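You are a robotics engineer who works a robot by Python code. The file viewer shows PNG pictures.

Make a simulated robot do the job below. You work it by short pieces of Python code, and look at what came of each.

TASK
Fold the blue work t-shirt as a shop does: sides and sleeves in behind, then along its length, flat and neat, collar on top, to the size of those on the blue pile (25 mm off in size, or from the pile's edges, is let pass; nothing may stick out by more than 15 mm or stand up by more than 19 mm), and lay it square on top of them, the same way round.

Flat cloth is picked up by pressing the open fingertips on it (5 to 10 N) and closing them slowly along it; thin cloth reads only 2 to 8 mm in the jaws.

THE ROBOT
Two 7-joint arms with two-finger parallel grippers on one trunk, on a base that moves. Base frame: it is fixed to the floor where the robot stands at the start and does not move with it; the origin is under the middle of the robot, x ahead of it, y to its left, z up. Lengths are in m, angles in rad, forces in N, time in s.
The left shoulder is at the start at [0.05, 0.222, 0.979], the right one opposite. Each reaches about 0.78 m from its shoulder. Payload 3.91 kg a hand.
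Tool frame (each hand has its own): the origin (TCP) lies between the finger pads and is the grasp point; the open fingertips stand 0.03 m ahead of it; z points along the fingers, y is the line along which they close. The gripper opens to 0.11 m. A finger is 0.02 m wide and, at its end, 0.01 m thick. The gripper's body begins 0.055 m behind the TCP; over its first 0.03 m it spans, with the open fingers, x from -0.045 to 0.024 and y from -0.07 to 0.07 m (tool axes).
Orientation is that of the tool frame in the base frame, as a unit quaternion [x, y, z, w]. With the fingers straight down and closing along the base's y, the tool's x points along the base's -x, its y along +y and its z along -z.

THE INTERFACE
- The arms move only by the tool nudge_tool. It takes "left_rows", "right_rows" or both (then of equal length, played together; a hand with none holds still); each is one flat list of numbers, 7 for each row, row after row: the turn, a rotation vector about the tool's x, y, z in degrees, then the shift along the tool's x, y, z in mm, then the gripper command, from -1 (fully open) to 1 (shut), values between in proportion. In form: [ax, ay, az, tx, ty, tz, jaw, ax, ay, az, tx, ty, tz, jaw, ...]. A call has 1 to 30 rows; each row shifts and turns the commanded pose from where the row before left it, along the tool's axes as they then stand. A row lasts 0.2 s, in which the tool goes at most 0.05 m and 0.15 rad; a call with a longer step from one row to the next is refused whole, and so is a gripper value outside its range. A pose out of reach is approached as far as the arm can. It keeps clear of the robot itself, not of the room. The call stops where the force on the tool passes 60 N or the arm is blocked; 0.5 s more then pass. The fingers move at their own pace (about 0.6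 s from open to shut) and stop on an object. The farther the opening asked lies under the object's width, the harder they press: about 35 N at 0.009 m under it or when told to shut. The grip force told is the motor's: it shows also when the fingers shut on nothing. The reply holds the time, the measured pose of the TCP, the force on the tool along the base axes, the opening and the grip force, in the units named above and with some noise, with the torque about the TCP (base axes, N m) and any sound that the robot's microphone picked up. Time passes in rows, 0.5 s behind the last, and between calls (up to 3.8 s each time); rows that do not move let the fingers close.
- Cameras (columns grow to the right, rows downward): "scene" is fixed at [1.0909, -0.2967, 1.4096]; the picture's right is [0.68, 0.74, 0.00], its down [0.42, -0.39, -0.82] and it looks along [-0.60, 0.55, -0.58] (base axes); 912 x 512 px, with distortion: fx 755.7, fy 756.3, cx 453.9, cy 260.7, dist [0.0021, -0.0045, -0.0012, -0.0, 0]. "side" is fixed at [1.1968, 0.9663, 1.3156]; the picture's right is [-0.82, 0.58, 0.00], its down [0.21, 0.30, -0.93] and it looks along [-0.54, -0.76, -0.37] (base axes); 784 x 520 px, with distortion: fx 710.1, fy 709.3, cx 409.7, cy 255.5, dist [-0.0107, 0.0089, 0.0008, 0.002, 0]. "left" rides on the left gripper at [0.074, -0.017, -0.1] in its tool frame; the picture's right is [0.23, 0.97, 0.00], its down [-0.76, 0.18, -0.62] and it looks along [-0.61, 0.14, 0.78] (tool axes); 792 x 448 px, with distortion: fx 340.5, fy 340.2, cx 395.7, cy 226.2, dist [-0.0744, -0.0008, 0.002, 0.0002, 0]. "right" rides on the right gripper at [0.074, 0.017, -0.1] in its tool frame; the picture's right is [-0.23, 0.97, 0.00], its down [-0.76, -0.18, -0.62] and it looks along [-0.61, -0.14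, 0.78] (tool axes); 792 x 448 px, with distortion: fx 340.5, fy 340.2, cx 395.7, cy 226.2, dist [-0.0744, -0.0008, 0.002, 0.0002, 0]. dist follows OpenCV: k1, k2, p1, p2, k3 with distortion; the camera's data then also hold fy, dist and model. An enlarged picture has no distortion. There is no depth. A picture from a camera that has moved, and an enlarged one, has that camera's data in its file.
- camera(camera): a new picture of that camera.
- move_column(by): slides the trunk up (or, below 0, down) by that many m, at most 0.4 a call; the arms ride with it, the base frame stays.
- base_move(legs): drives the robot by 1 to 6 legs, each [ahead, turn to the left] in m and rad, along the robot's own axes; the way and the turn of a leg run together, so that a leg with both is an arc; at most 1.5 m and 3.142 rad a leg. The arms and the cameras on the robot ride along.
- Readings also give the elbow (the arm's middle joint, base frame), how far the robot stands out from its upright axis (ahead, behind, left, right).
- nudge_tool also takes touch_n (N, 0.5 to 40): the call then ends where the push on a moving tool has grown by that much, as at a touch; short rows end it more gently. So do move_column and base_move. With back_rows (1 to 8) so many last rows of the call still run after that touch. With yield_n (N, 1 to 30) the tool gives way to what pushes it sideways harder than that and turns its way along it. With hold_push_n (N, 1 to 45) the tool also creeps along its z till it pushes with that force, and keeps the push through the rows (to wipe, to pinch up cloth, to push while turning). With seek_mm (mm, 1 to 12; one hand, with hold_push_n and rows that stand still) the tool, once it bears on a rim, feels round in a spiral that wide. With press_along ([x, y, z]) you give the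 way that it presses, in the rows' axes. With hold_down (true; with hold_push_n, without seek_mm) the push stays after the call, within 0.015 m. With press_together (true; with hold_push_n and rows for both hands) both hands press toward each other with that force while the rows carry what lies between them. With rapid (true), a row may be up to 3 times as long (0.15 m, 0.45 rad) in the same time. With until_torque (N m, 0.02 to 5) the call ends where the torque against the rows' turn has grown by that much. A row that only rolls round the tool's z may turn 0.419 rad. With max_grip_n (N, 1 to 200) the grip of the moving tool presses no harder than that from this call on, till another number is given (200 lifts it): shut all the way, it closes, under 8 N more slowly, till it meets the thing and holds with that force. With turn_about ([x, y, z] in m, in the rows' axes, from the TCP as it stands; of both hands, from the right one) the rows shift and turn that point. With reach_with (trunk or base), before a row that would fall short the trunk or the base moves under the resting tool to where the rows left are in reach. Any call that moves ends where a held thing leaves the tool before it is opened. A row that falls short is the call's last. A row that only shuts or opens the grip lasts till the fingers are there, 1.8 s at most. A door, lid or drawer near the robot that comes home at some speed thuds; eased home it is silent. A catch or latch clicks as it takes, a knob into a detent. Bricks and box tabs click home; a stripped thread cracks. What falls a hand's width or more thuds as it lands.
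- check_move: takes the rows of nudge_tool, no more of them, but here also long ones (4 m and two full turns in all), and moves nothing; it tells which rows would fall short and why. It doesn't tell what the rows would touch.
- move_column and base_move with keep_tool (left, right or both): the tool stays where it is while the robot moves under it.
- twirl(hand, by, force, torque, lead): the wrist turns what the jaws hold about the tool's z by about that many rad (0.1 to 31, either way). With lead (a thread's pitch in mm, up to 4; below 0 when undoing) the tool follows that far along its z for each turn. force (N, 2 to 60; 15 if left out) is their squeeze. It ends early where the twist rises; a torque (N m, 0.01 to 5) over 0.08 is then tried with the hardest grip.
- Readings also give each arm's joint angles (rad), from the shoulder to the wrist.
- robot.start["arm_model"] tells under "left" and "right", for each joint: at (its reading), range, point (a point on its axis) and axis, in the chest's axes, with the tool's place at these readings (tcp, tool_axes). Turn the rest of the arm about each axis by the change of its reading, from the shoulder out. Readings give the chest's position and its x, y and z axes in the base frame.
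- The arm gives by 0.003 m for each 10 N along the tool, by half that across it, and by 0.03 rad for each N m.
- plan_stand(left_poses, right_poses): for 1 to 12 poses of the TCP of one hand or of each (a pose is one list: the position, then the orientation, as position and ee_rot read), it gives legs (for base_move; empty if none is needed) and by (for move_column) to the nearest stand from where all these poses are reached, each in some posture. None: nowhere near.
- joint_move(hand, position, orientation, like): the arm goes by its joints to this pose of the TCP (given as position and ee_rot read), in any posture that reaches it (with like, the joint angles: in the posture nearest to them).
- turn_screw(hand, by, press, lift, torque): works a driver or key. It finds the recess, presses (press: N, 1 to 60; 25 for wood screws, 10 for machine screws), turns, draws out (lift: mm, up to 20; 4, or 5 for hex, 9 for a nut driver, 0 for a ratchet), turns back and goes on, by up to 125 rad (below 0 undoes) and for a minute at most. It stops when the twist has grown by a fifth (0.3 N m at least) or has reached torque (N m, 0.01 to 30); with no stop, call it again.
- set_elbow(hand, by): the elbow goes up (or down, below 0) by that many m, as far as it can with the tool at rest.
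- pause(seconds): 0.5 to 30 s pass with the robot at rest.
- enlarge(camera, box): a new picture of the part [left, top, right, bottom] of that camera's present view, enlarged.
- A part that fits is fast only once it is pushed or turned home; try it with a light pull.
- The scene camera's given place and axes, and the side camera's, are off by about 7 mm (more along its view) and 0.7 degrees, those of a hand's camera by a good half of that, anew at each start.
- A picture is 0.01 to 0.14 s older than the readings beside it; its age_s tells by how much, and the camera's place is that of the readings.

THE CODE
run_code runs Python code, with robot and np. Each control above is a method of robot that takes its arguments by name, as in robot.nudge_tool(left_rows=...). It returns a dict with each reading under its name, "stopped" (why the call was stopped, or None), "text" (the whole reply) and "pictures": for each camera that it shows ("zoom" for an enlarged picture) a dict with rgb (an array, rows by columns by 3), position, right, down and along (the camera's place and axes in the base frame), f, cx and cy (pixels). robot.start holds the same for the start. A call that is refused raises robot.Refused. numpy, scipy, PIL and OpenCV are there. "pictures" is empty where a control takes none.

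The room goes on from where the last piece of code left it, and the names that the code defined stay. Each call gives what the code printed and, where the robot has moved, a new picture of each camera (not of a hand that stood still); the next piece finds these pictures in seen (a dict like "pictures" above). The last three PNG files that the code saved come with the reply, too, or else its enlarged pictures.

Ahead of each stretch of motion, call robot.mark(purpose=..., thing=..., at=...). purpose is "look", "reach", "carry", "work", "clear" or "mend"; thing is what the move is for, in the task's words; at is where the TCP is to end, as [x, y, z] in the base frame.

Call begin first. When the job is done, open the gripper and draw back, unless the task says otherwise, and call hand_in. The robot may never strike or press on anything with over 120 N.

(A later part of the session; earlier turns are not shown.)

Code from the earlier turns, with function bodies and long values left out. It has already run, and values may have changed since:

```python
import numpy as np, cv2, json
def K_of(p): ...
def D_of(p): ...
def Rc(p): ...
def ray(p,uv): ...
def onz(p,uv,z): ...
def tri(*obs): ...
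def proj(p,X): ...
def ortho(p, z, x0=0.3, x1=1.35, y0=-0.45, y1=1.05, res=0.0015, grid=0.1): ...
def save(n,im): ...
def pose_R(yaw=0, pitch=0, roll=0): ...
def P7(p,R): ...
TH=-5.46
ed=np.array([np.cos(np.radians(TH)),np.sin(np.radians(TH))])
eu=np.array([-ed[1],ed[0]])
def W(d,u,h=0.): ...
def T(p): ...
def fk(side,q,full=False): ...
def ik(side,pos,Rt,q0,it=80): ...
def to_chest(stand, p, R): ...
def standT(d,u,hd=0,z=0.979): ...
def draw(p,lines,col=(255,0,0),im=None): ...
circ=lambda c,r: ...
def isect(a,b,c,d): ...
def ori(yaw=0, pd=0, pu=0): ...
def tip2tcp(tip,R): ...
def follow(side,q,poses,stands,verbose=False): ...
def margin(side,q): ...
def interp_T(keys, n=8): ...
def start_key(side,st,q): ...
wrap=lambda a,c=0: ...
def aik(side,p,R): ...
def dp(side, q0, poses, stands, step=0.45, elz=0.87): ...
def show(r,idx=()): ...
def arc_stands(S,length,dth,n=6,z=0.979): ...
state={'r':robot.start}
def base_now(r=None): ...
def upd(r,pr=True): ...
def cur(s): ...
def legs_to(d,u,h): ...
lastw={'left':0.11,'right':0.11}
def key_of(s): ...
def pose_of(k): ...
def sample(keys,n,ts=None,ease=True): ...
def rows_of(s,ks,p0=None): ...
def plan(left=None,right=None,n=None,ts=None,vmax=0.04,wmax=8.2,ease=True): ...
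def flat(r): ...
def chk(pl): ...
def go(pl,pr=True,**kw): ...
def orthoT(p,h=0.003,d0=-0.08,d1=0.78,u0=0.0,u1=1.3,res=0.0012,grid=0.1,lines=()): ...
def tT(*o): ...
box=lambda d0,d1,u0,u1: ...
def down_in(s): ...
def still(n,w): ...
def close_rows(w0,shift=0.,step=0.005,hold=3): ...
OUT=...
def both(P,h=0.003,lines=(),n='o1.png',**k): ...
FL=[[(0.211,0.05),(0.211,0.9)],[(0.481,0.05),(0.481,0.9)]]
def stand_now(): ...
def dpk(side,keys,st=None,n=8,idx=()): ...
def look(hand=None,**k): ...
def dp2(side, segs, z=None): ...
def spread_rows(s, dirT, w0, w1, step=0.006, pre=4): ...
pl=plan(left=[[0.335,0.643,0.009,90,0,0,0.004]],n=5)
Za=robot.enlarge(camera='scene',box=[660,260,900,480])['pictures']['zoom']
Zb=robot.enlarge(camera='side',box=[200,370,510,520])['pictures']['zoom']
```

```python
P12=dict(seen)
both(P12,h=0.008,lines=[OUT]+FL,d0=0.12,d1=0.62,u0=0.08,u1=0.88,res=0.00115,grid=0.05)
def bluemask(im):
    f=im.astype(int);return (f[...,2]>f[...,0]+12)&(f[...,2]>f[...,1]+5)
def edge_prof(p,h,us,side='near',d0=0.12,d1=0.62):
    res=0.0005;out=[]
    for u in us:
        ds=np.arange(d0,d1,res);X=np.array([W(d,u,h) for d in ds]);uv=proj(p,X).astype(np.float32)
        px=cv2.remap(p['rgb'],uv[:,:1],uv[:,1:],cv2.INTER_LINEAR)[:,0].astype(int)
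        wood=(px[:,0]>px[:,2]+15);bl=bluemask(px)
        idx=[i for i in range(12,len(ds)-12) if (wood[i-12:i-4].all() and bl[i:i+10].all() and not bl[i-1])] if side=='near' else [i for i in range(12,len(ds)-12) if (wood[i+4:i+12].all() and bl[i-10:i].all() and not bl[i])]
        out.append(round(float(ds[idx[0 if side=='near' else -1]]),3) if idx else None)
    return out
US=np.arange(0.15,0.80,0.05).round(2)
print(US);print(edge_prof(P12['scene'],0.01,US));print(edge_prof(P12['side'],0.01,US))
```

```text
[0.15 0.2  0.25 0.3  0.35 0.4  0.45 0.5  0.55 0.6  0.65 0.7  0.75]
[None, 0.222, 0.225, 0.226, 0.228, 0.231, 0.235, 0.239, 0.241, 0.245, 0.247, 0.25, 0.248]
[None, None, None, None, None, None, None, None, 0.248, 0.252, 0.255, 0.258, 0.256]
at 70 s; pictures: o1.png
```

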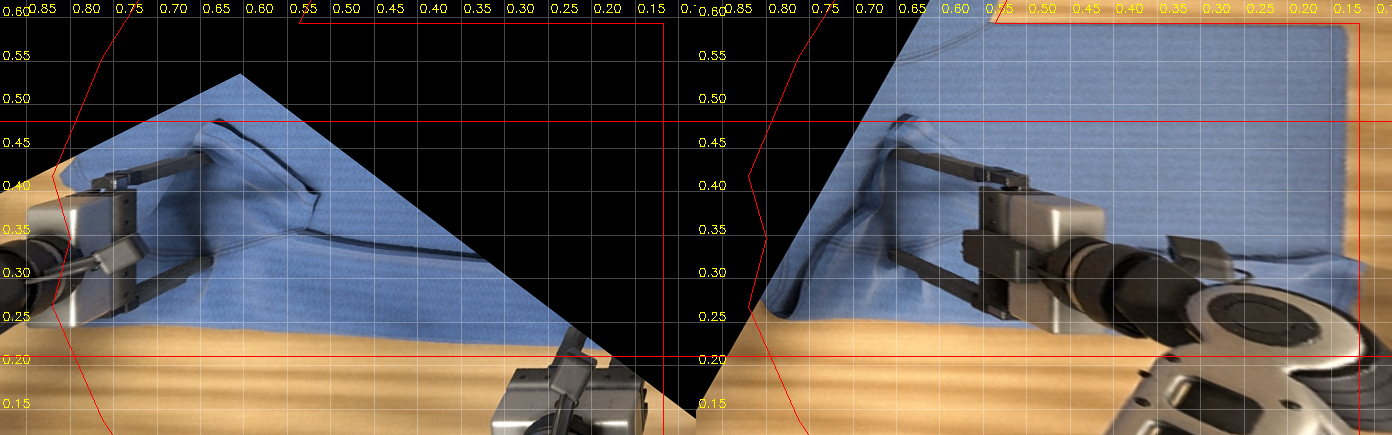

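```python
robot.mark(purpose='mend',thing='roll the near fold of the blue work t-shirt back to its line',at=[float(v) for v in W(0.315,0.65,0.034)])
k=key_of('left');k[0]-=0.045;k[1]+=0.006
r=go(plan(left=[k],n=10))
P13=look(['left'])
print(edge_prof(P13['scene'],0.01,US));print(edge_prof(P13['side'],0.01,US))
Zb=robot.enlarge(camera='side',box=[200,370,530,520])['pictures']['zoom'];save('b.png',Zb['rgb'])
```

```text
t 72.2 stopped None base [ -0.138   0.416 -10.411] chest z 0.9793
  left tip [0.3438 0.6487 0.004 ] w 0.1082 g 0.1 F [3.1, -0.8, 4.2] q [2.016, 1.107, -1.981, 1.822, -1.386, 1.513, -0.716]
  right tip [0.3098 0.1498 0.075 ] w 0.036 g 0.1 F [0.4, -0.9, -1.8] q [2.21, 0.703, -2.056, 1.742, -1.246, 1.302, 0.738]
[None, 0.221, 0.225, 0.226, 0.226, 0.224, 0.224, 0.224, 0.222, 0.22, 0.218, 0.218, None]
[0.226, 0.228, 0.232, 0.233, None, None, None, None, None, 0.227, 0.225, 0.226, 0.229]
at 72 s; pictures: scene, left, side, b.png
```

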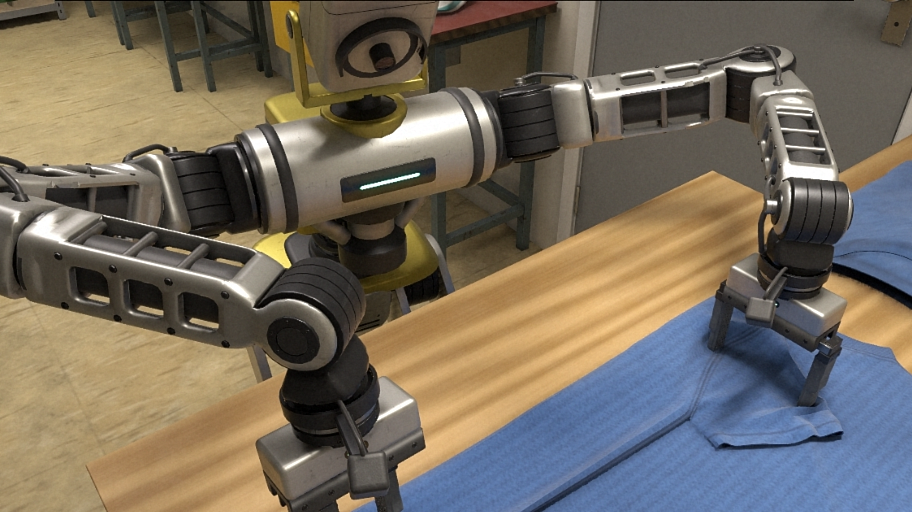

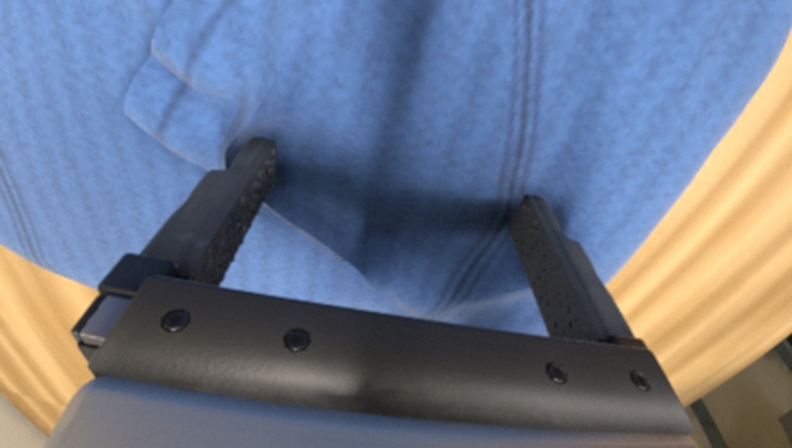

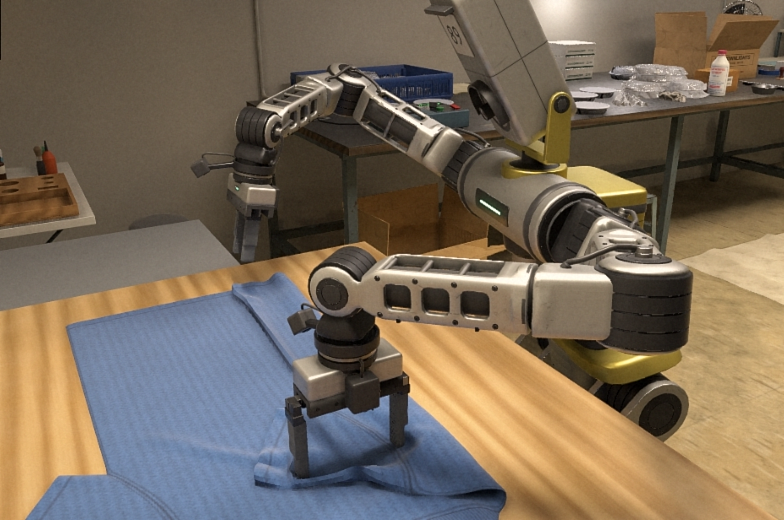

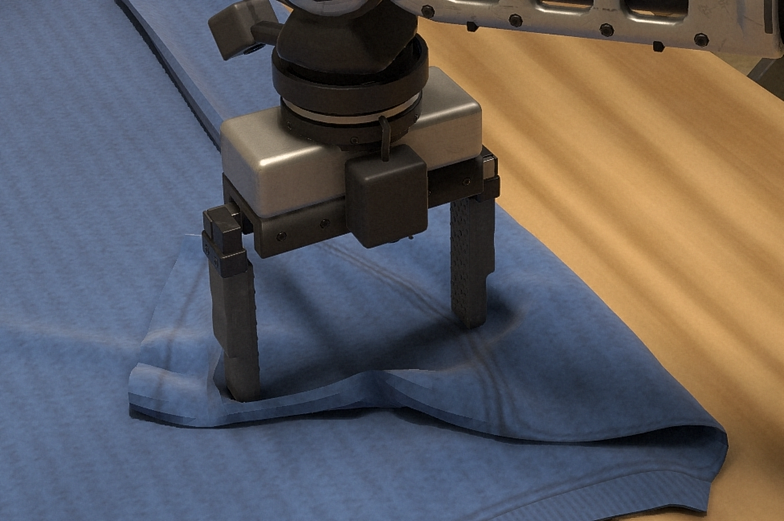

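```python
def stand_after(legs):
    x,y,h=state['r']['robot x, y, heading']
    for a,t in legs:
        for i in range(20): h+=t/40;x+=a/20*np.cos(h);y+=a/20*np.sin(h);h+=t/40
    t=T([x,y,0]);return np.array([t[0],t[1],np.degrees(h)-TH]).round(3)
def ps_(l=None,r=None):
    kw={}
    if l: kw['left_poses']=[P7(*pose_of(k)) for k in l]
    if r: kw['right_poses']=[P7(*pose_of(k)) for k in r]
    o=robot.plan_stand(**kw);return (None if o['legs'] is None else stand_after(o['legs']),o['by'])
for d in(0.55,0.6,0.65,0.7,0.75): print('L',d,ps_([[d,0.64,0.005,180,0,0]]),'LR',ps_([[d,0.64,0.005,180,0,0]],[[d-0.1,0.15,0.005,180,0,0]]))
print('hem start',ps_([[0.44,0.135,0.005,180,20,0]],[[0.255,0.135,0.005,180,20,0]]),ps_([[0.255,0.135,0.005,180,20,0]],[[0.44,0.135,0.005,180,20,0]]))
print('hem all',ps_([[0.44,0.135,0.005,180,20,0],[0.44,0.76,0.005,180,20,0]],[[0.255,0.135,0.005,180,20,0],[0.255,0.76,0.005,180,20,0]]))
print('pile',ps_([[0.44,1.24,0.05,180,0,0],[0.44,0.9,0.4,180,20,0]],[[0.24,1.24,0.05,180,0,0],[0.24,0.9,0.4,180,20,0]]))
```

```text
L 0.55 (array([ -0.124,   0.489, -70.4  ]), -0.1) LR (None, None)
L 0.6 (array([ -0.124,   0.489, -70.4  ]), -0.1) LR (None, None)
L 0.65 (None, None) LR (None, None)
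L 0.7 (None, None) LR (None, None)
L 0.75 (None, None) LR (None, None)
hem start (array([ -0.179,   0.194, -25.422]), 0.0) (array([-0.165,  0.268,  4.601]), 0.0)
hem all (None, None)
pile (None, None)
at 72 s; pictures: scene, side
```

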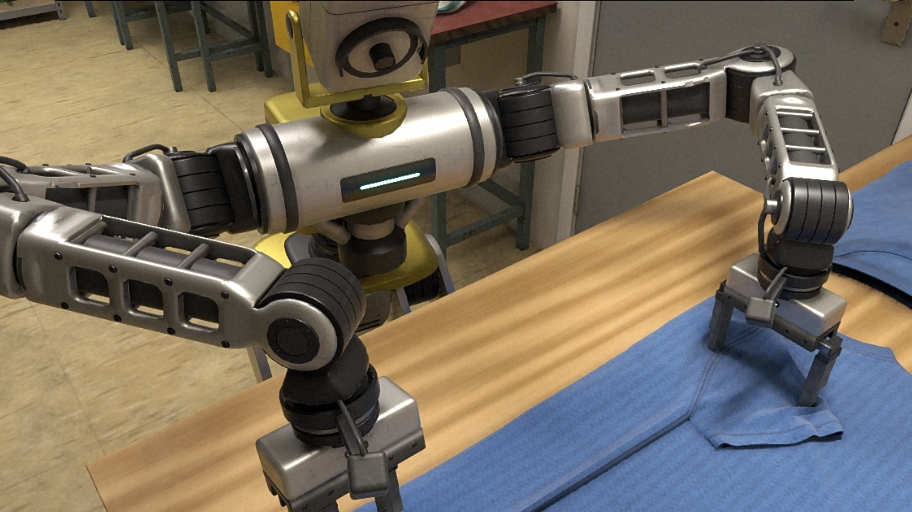

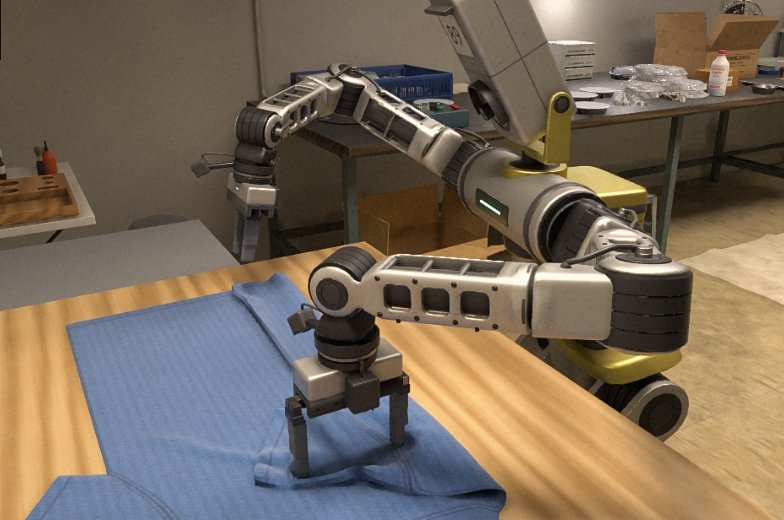

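```python
robot.mark(purpose='reach',thing='far sleeve and hem corner of the blue work t-shirt',at=[float(v) for v in W(0.655,0.65,0.03)])
kl=[[0.347,0.649,0.035,93,1,0,0.108],[0.47,0.65,0.085,135,20,0,0.07],[0.60,0.652,0.07,172,40,0,0.045],[0.665,0.652,0.035,180,45,0,0.042]]
kr=[[0.325,0.15,0.078,-180,14,0,0.04],[0.42,0.15,0.08,-180,26,0,0.042],[0.52,0.15,0.06,-180,39,0,0.042],[0.578,0.15,0.03,-180,43,0,0.042]]
pl=plan(left=kl,right=kr,ts=[0,0.14,0.48,0.78,1]);t=chk(pl)
if 'every row' in t: r=go(pl)
```

```text
check 26 every row is in reach
t 77.7 stopped None base [ -0.138   0.416 -10.411] chest z 0.9786
  left tip [0.6636 0.6523 0.0313] w 0.0418 g 0.1 F [-1.1, 1.0, 1.7] q [1.714, 0.616, -1.885, 0.81, -1.677, 0.77, 0.508]
  right tip [0.5784 0.1495 0.0294] w 0.0418 g 0.2 F [0.0, -0.3, 0.6] q [1.745, 0.241, -1.979, 0.789, -1.497, 0.738, 0.454]
at 78 s; pictures: scene, right, left, side
```

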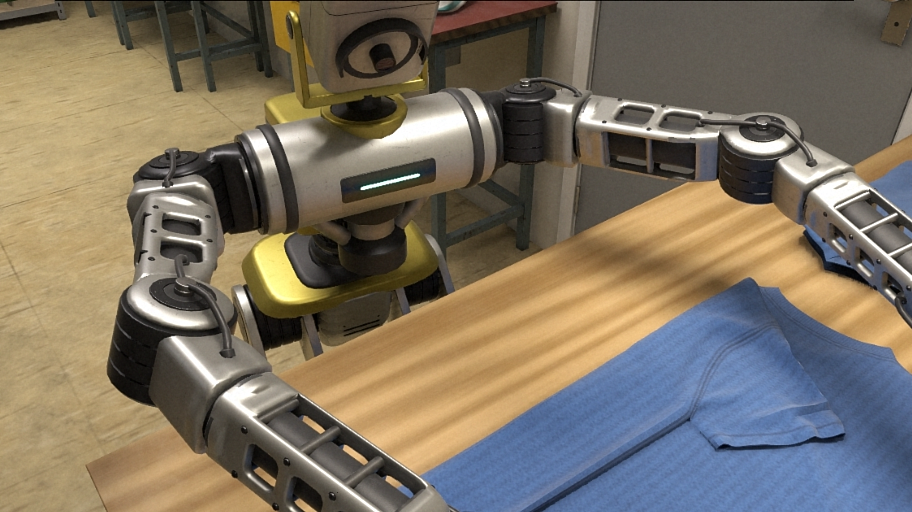

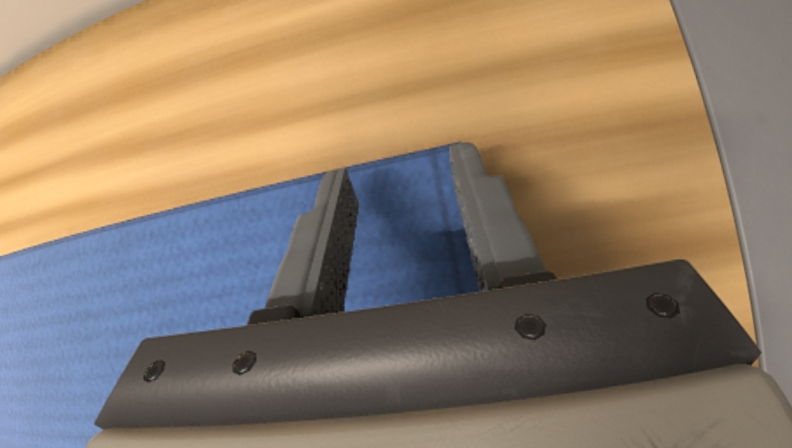

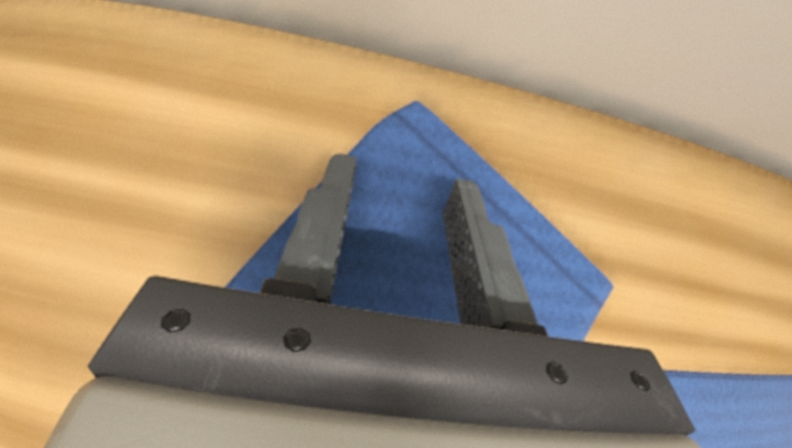

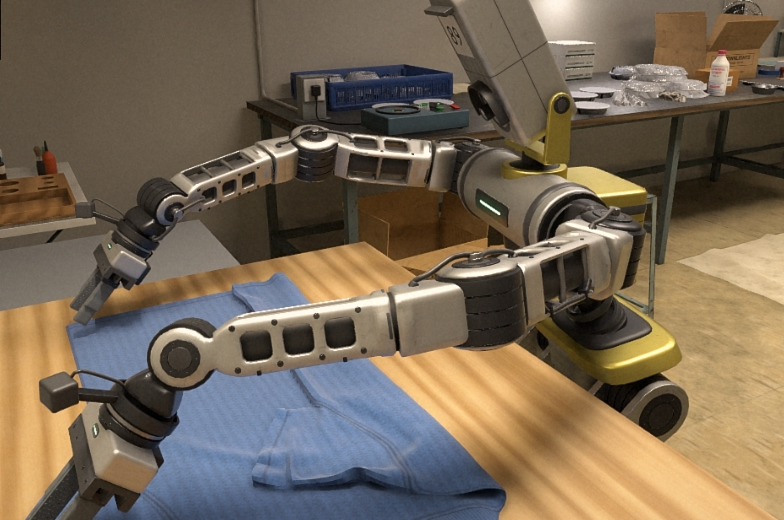

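```python
P14=dict(seen)
save('o1.png',np.hstack([orthoT(P14['left'],0.002,d0=0.56,d1=0.76,u0=0.5,u1=0.78,res=0.0004,grid=0.02),orthoT(P14['right'],0.002,d0=0.48,d1=0.68,u0=0.05,u1=0.3,res=0.0004,grid=0.02)]))
both(P14,h=0.005,lines=[OUT]+FL,n='o2.png')
print(edge_prof(P14['scene'],0.01,US));print(edge_prof(P14['side'],0.01,US))
for d,p in((0.69,46),(0.695,48),(0.70,50)): print(d,p,dpk('left',[[d,0.655,0.008,180,p,0]]))
```

```text
Traceback (most recent call last):
  File "code49", line 3, in <module>
    save('o1.png',np.hstack([orthoT(P14['left'],0.002,d0=0.56,d1=0.76,u0=0.5,u1=0.78,res=0.0004,grid=0.02),orthoT(P14['right'],0.002,d0=0.48,d1=0.68,u0=0.05,u1=0.3,res=0.0004,grid=0.02)]))
                  ~~~~~~~~~^^^^^^^^^^^^^^^^^^^^^^^^^^^^^^^^^^^^^^^^^^^^^^^^^^^^^^^^^^^^^^^^^^^^^^^^^^^^^^^^^^^^^^^^^^^^^^^^^^^^^^^^^^^^^^^^^^^^^^^^^^^^^^^^^^^^^^^^^^^^^^^^^^^^^^^^^^^^^^^^
ValueError: all the input array dimensions except for the concatenation axis must match exactly, but along dimension 0, the array at index 0 has size 500 and the array at index 1 has size 501
at 78 s; pictures: none, as the robot has not moved
```

```python
def hs(*ims):
    H=min(i.shape[0] for i in ims);return np.hstack([i[:H] for i in ims])
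save('o1.png',hs(orthoT(P14['left'],0.002,d0=0.56,d1=0.76,u0=0.5,u1=0.78,res=0.0004,grid=0.02),orthoT(P14['right'],0.002,d0=0.48,d1=0.68,u0=0.05,u1=0.3,res=0.0004,grid=0.02)))
both(P14,h=0.005,lines=[OUT]+FL,n='o2.png')
print(edge_prof(P14['scene'],0.01,US));print(edge_prof(P14['side'],0.01,US))
for d,p in((0.69,46),(0.695,48),(0.70,50)): print(d,p,dpk('left',[[d,0.655,0.008,180,p,0]]))
```

```text
[None, None, None, 0.226, 0.226, 0.224, 0.224, 0.224, 0.222, 0.22, 0.218, 0.218, 0.221]
[0.226, 0.228, 0.232, None, None, None, None, 0.231, 0.229, 0.227, 0.226, 0.227, 0.23]
0.69 46 {'ok': True, 'margin': 0.84, 'Dmax': np.float64(0.581), 'Dmin': np.float64(0.561)}
0.695 48 {'ok': True, 'margin': 0.84, 'Dmax': np.float64(0.581), 'Dmin': np.float64(0.561)}
0.7 50 {'ok': True, 'margin': 0.84, 'Dmax': np.float64(0.581), 'Dmin': np.float64(0.561)}
at 78 s; pictures: o1.png, o2.png
```

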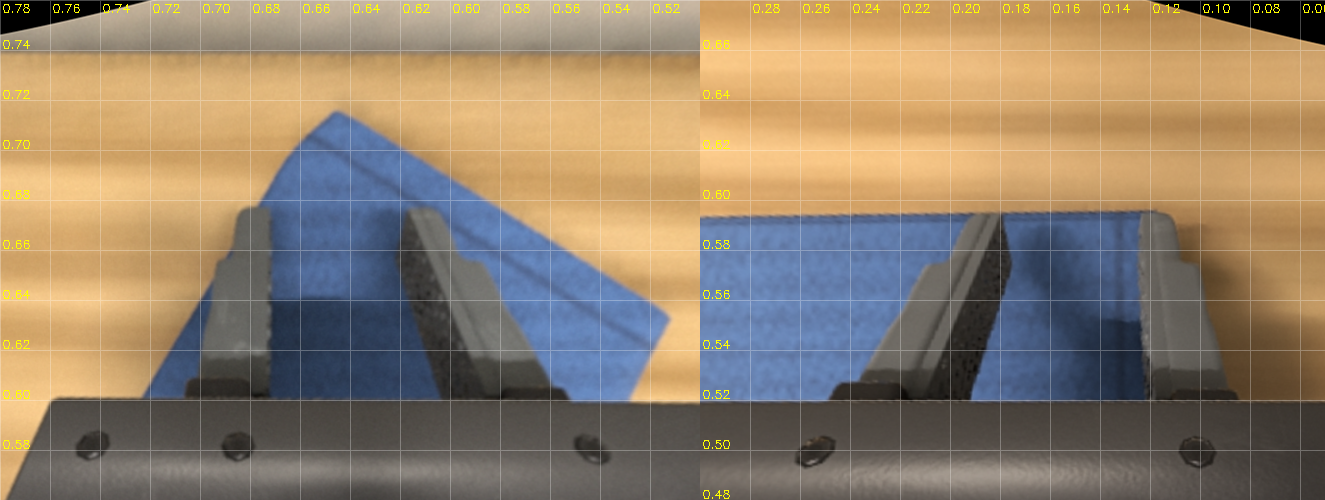

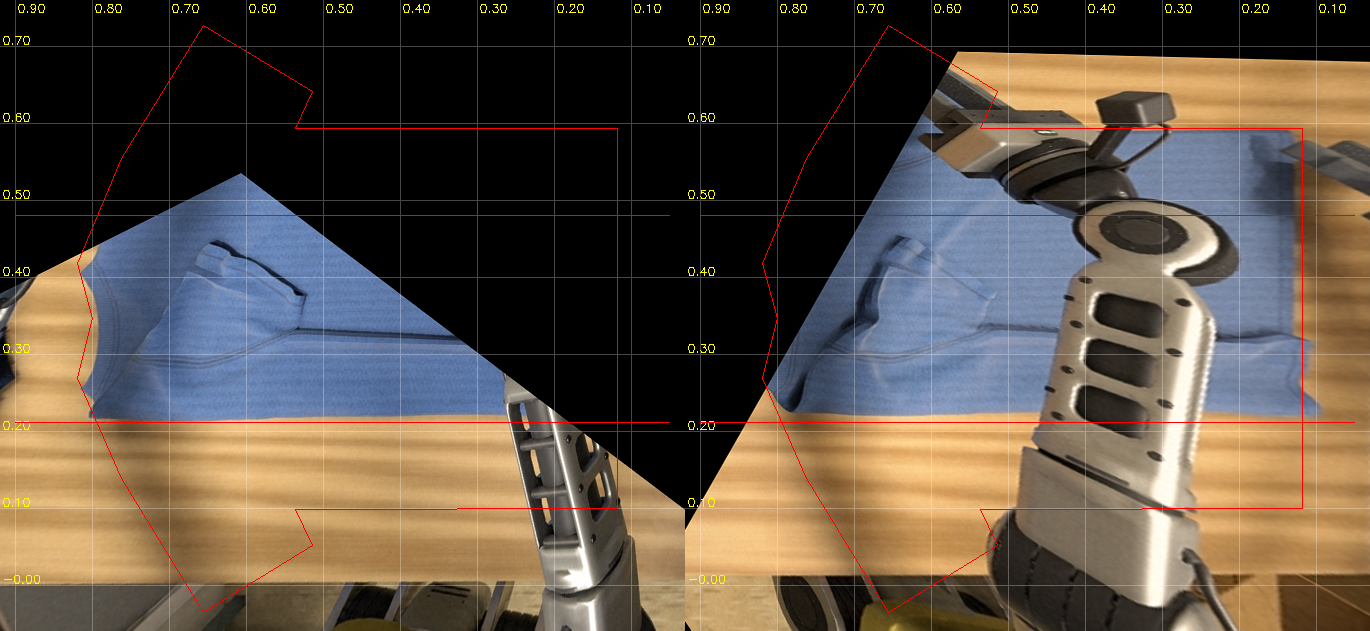

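```python
pl=plan(left=[[0.681,0.638,0.024,180,47,0,0.04],[0.684,0.637,0.014,180,47,0,0.04]],right=[[0.588,0.151,0.022,-180,45,0,0.037],[0.590,0.151,0.013,-180,45,0,0.037]],n=5);t=chk(pl)
if 'every row' in t:
    r=go(pl)
    r=upd(robot.nudge_tool(left_rows=still(6,0.04),right_rows=still(6,0.037),hold_push_n=7,press_along=down_in('left')))
```

```text
check 5 every row is in reach
t 79.1 stopped None base [ -0.138   0.416 -10.411] chest z 0.9786
  left tip [0.6841 0.6368 0.0147] w 0.0391 g 0.1 F [-2.1, 0.9, 2.1] q [1.642, 0.515, -1.869, 0.658, -1.679, 0.693, 0.494]
  right tip [0.5897 0.1511 0.0135] w 0.0378 g 0.1 F [-0.1, -1.8, 0.1] q [1.696, 0.216, -1.977, 0.735, -1.517, 0.667, 0.454]
t 80.8 stopped None base [ -0.138   0.416 -10.411] chest z 0.9786
  left tip [0.6836 0.6374 0.0088] w 0.0391 g 0.0 F [-1.2, 0.9, 6.2] q [1.63, 0.517, -1.873, 0.66, -1.688, 0.675, 0.504]
  right tip [0.5896 0.151  0.0085] w 0.0378 g 0.2 F [-1.4, -1.7, 6.9] q [1.686, 0.216, -1.986, 0.738, -1.532, 0.649, 0.468]
at 81 s; pictures: scene, right, left, side
```

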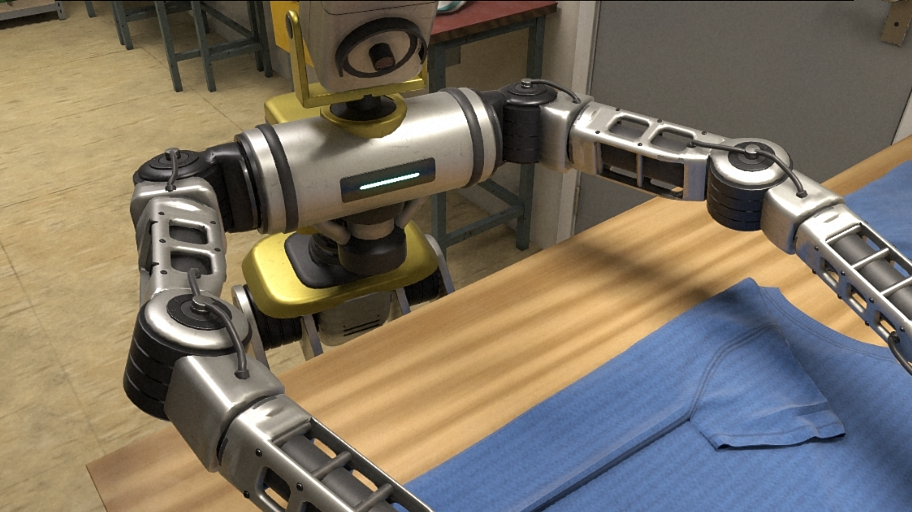

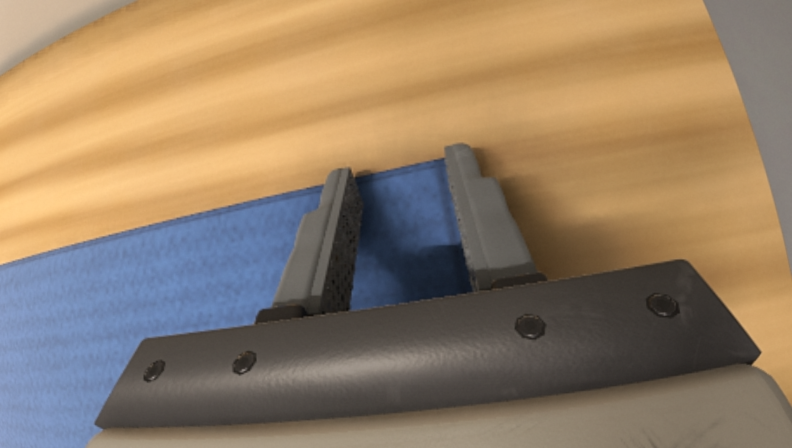

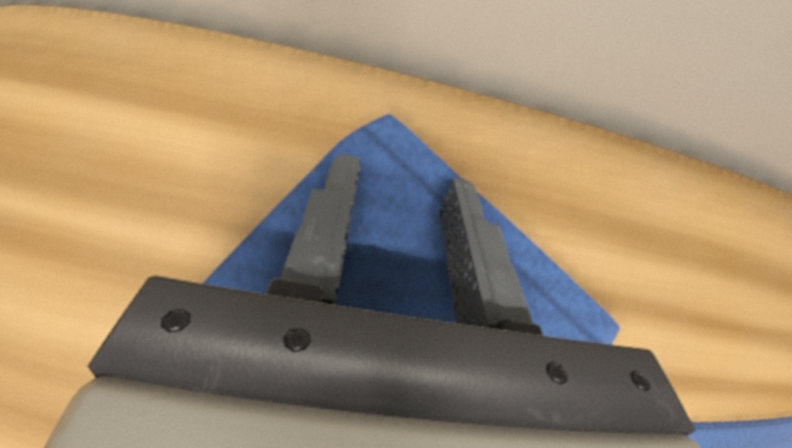

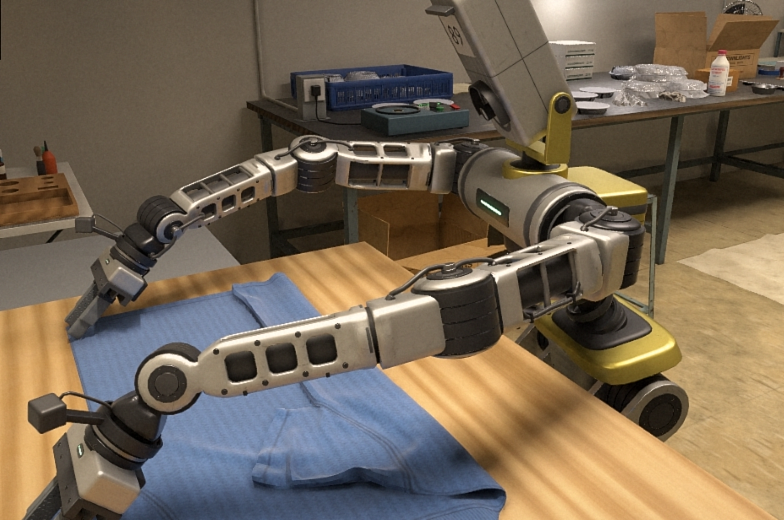

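```python
robot.mark(purpose='work',thing='pinch far sleeve and hem corner of the blue work t-shirt',at=[float(v) for v in cur('left')[0]])
lr=close_rows(0.039,-0.3);rr=close_rows(0.039,-0.8)
r=upd(robot.nudge_tool(left_rows=lr,right_rows=rr,hold_push_n=7,press_along=down_in('left')))
lastw.update(left=0,right=0)
```

```text
t 82.9 stopped None base [ -0.138   0.416 -10.411] chest z 0.9786
  left tip [0.6835 0.6412 0.0088] w 0.0034 g 11.2 F [-1.9, -1.7, 6.9] q [1.627, 0.527, -1.864, 0.66, -1.677, 0.668, 0.482]
  right tip [0.5901 0.1628 0.0084] w 0.0006 g 3.2 F [-1.8, -4.3, 6.9] q [1.693, 0.188, -2.004, 0.742, -1.557, 0.654, 0.522]
at 83 s; pictures: scene, right, left, side
```

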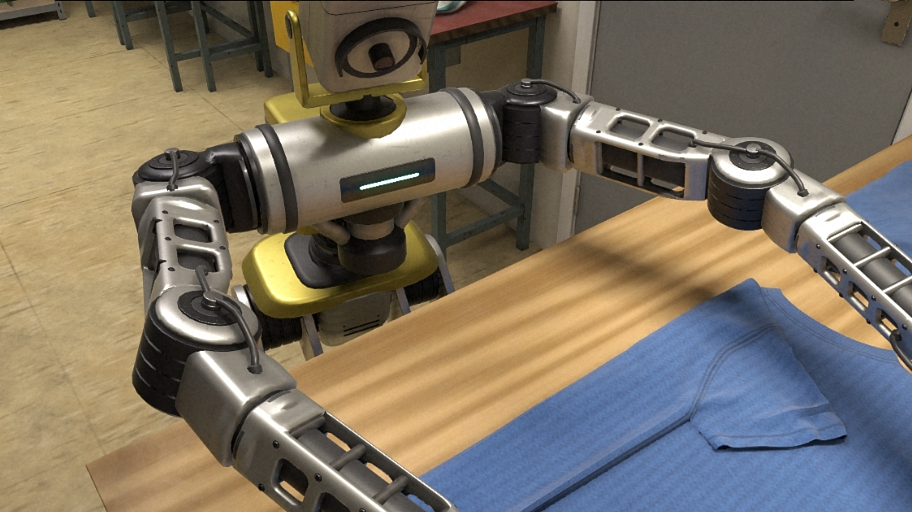

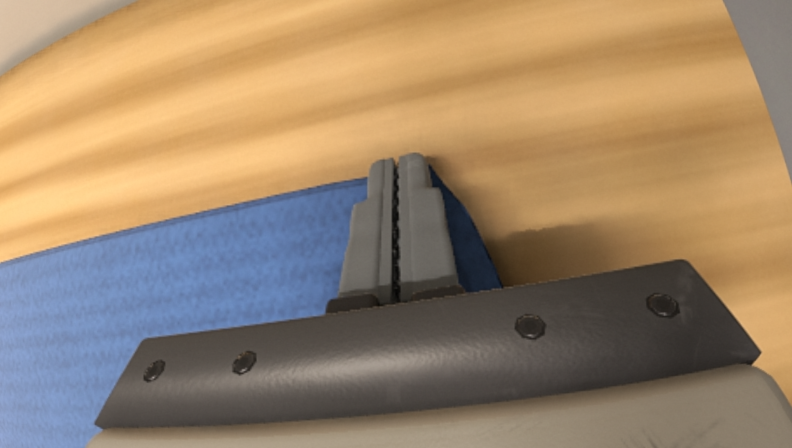

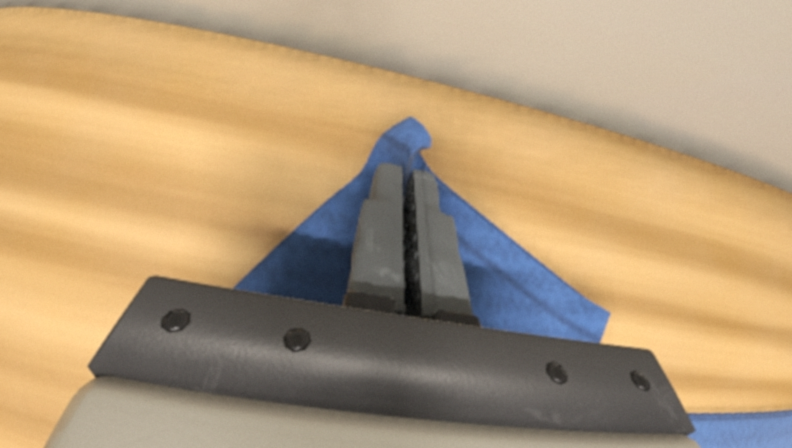

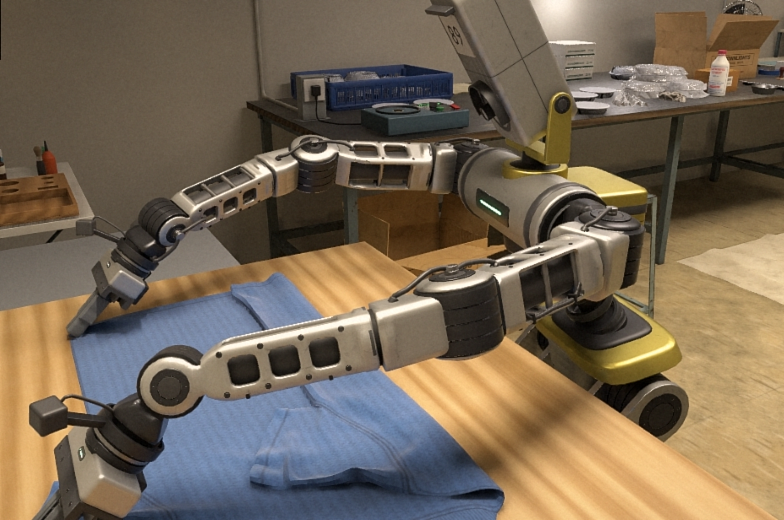

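```python
a=robot.enlarge(camera='side',box=[30,290,160,376])['pictures']['zoom'];save('a.png',a['rgb'])
b=robot.enlarge(camera='right',box=[320,130,520,243])['pictures']['zoom'];save('b.png',b['rgb'])
print({k:v for k,v in robot.camera(camera='right').items() if 'grip' in k or 'grasp' in k})
```

```text
{}
at 83 s; pictures: a.png, b.png
```

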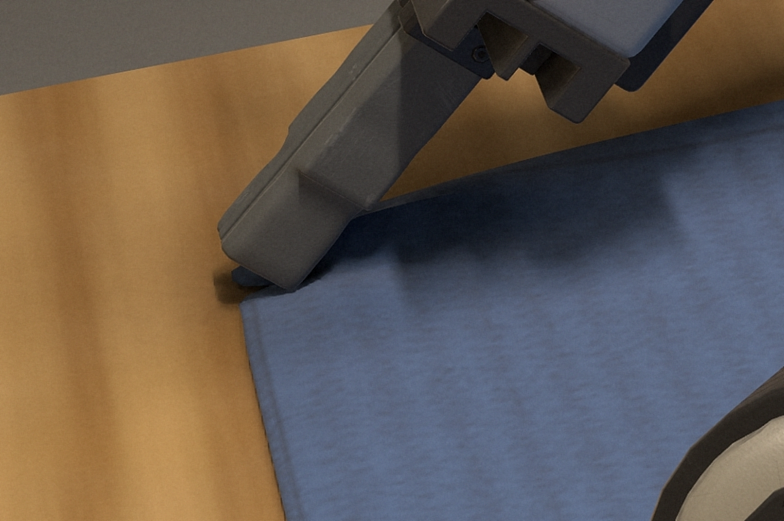

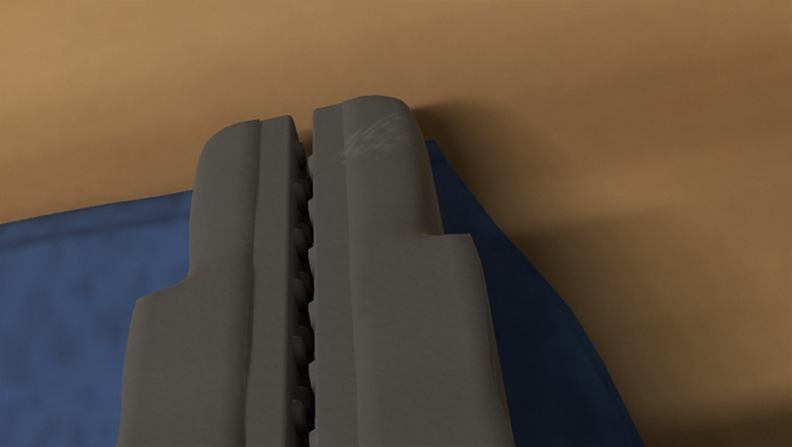

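```python
robot.mark(purpose='work',thing='fold far side and sleeve of the blue work t-shirt in',at=[float(v) for v in W(0.33,0.64,0.04)])
pl=plan(left=[[0.672,0.641,0.04,180,48,0,0]],right=[[0.583,0.163,0.03,-180,47,0,0]],n=5);r=go(pl)
a=robot.enlarge(camera='side',box=[30,280,190,386])['pictures']['zoom'];save('a.png',a['rgb'])
```

```text
t 84.1 stopped stopped in row 5 (right hand): the held thing left the tool; the commanded pose is now the measured one base [ -0.138   0.416 -10.411] chest z 0.9785
  left tip [0.674  0.6428 0.0325] w 0.0034 g 11.4 F [-1.4, 1.5, 1.9] q [1.696, 0.585, -1.883, 0.78, -1.719, 0.723, 0.548]
  right tip [0.5832 0.1655 0.0216] w 0.0 g 0.0 F [0.6, -0.7, -2.6] q [1.737, 0.234, -2.007, 0.834, -1.574, 0.656, 0.559]
at 84 s; pictures: scene, right, left, side, a.png
```

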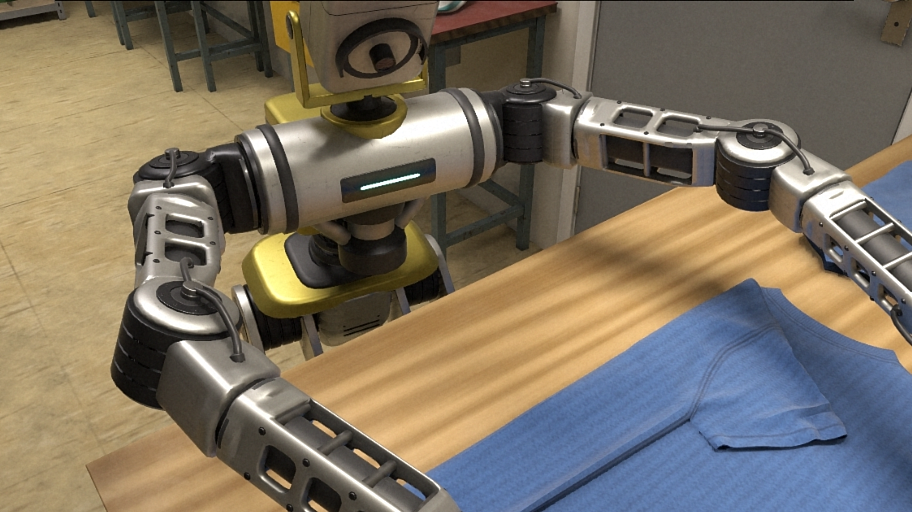

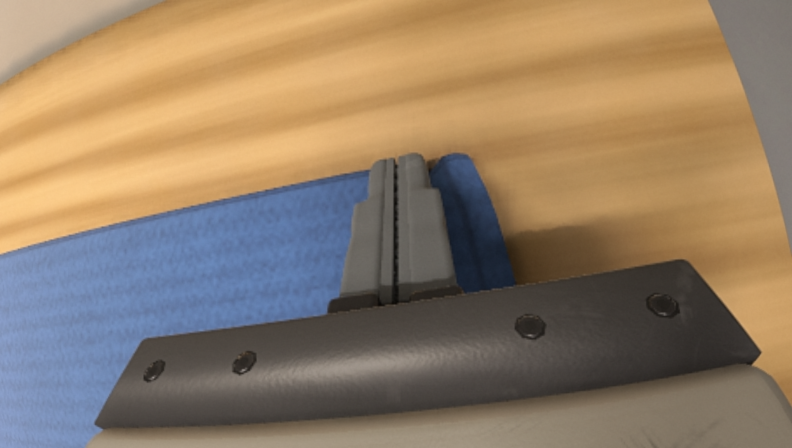

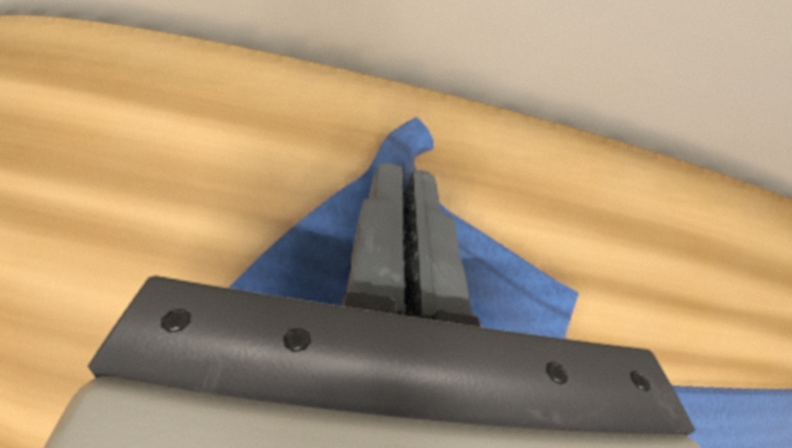

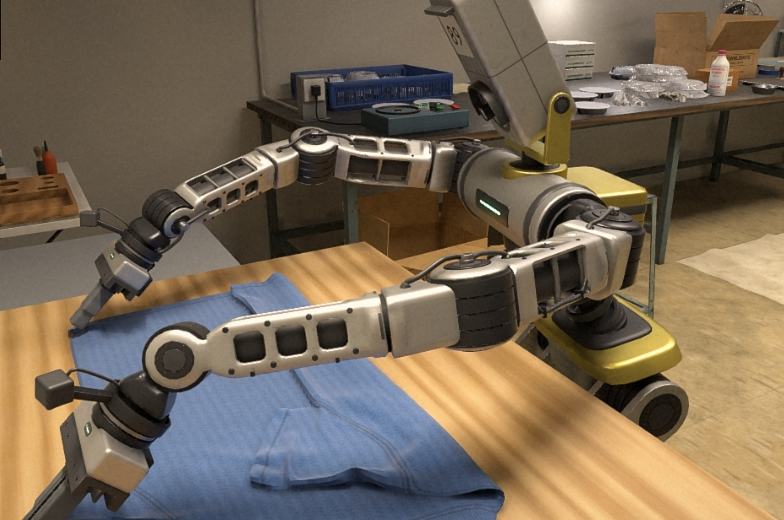

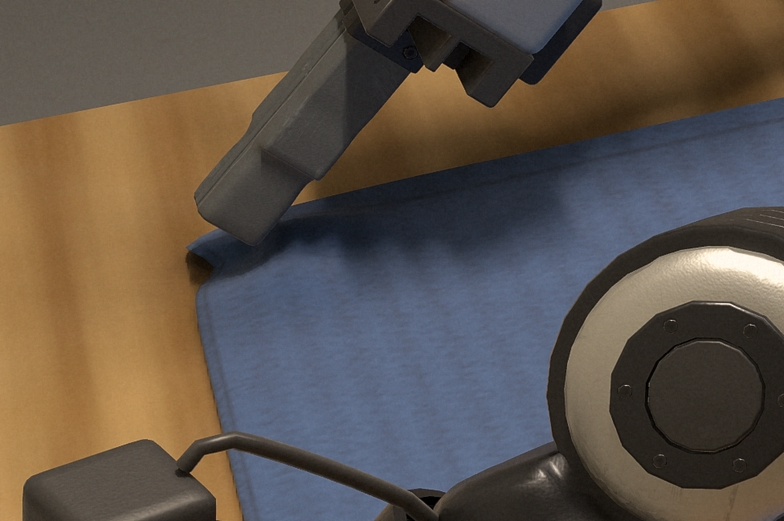

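```python
robot.mark(purpose='mend',thing='pinch far hem corner of the blue work t-shirt again',at=[float(v) for v in W(0.565,0.165,0.03)])
print(T(onz(seen['right'],(470,157),0.806)),T(onz(seen['right'],(505,250),0.804)),T(onz(seen['right'],(360,171),0.804)))
lastw['right']=0
pl=plan(right=[[0.584,0.165,0.024,-180,45,0,0.04],[0.585,0.165,0.02,-180,43,0,0.056],[0.585,0.165,0.013,-180,43,0,0.056]],n=6);r=go(pl)
r=upd(robot.nudge_tool(right_rows=still(5,0.056)+close_rows(0.056,-0.7),hold_push_n=8,press_along=down_in('right')));lastw['right']=0
a=robot.enlarge(camera='side',box=[30,280,190,386])['pictures']['zoom'];save('a.png',a['rgb'])
```

```text
[0.59014229 0.13170861 0.005     ] [0.54408022 0.12377661 0.003     ] [0.59456676 0.18629465 0.003     ]
t 85.8 stopped None base [ -0.138   0.416 -10.411] chest z 0.9786
  left tip [0.674  0.6427 0.0325] w 0.0034 g 10.6 F [-1.2, 0.9, 1.9] q [1.696, 0.585, -1.881, 0.78, -1.719, 0.724, 0.548]
  right tip [0.5852 0.1649 0.013 ] w 0.0555 g 0.1 F [-0.4, -0.5, -0.8] q [1.702, 0.185, -1.972, 0.724, -1.51, 0.723, 0.457]
t 89.5 stopped None base [ -0.138   0.416 -10.411] chest z 0.9786
  left tip [0.6734 0.6427 0.0333] w 0.0034 g 11.6 F [-0.8, 1.1, 2.1] q [1.696, 0.585, -1.881, 0.78, -1.719, 0.724, 0.548]
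  right tip [0.5859 0.1813 0.0082] w 0.0043 g 34.8 F [-0.3, -5.2, 7.8] q [1.702, 0.157, -2.0, 0.744, -1.559, 0.7, 0.55]
at 90 s; pictures: scene, right, side, a.png
```

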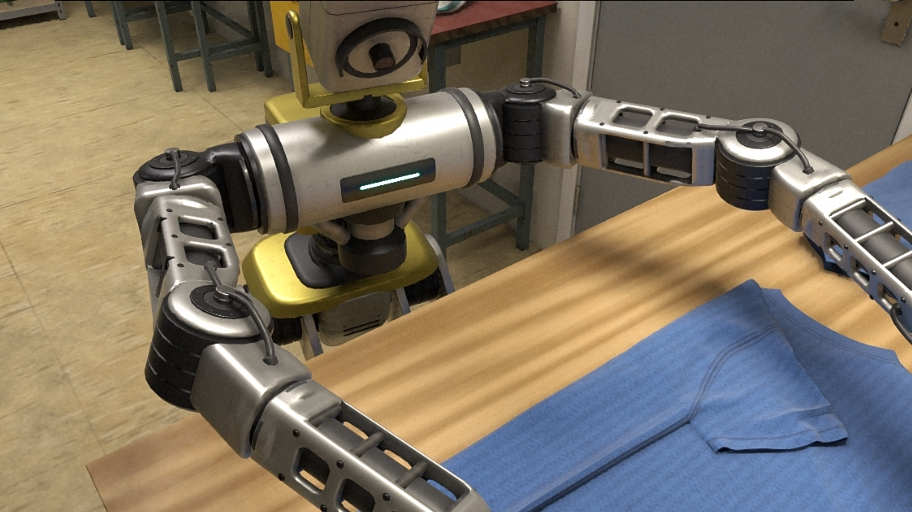

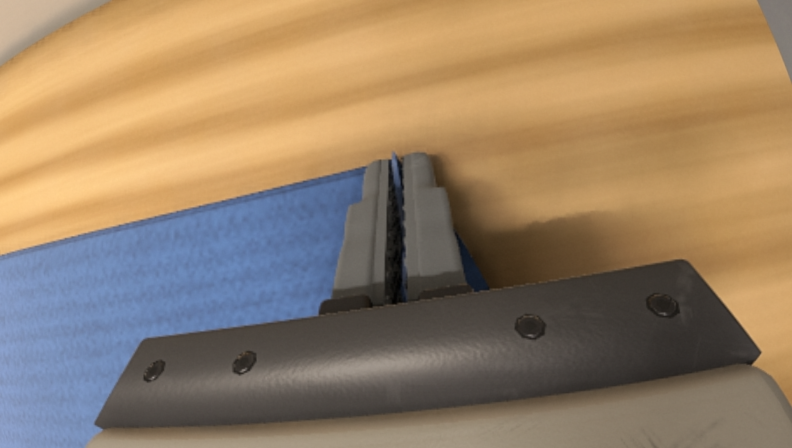

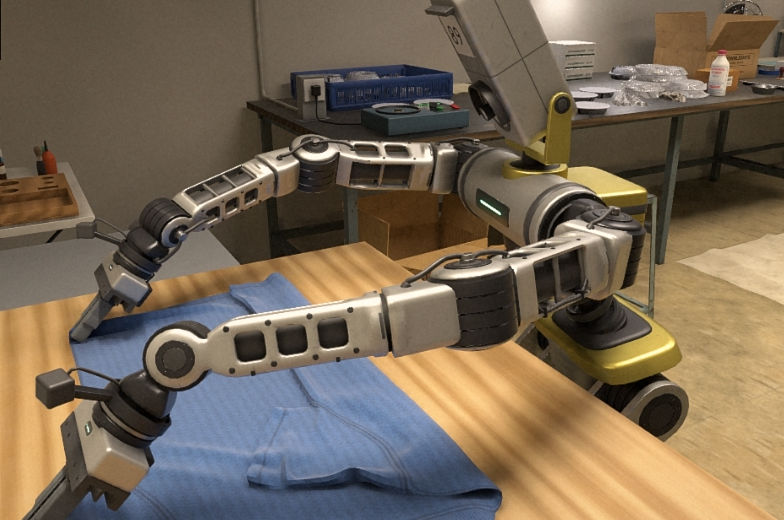

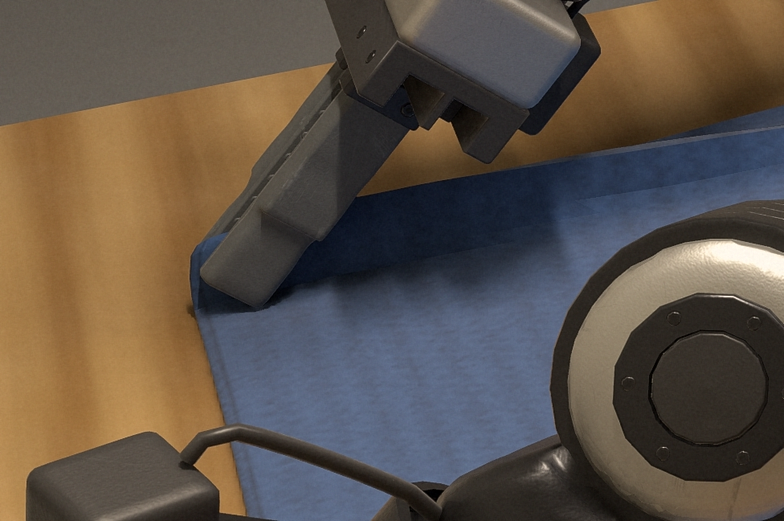

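```python
robot.mark(purpose='work',thing='fold far side and sleeve of the blue work t-shirt in',at=[float(v) for v in W(0.33,0.64,0.04)])
pl=plan(left=[[0.645,0.641,0.08,180,55,0,0],[0.59,0.64,0.122,180,68,0,0],[0.53,0.639,0.135,180,80,0,0]],right=[[0.578,0.179,0.042,-180,52,0,0],[0.55,0.175,0.074,-180,66,0,0],[0.51,0.172,0.088,-180,78,0,0]],n=13);t=chk(pl)
if 'every row' in t: r=go(pl)
```

```text
check 13 left hand would fall short: row 13 (row 13: joint 5 at its end (1 is at the shoulder); short by 0.009 m and 0.035 rad; another posture of the arm reaches the last pose; with reach_with the robot looks for a place from which the rows are in reach)
right hand would fall short: row 12, 13 (row 12: joint 5 at its end (1 is at the shoulder); short by 0.007 m and 0.035 rad; another posture of the arm reaches the last pose; with reach_with the robot looks for a place from which the rows are in reach)
at 90 s; pictures: scene, side
```

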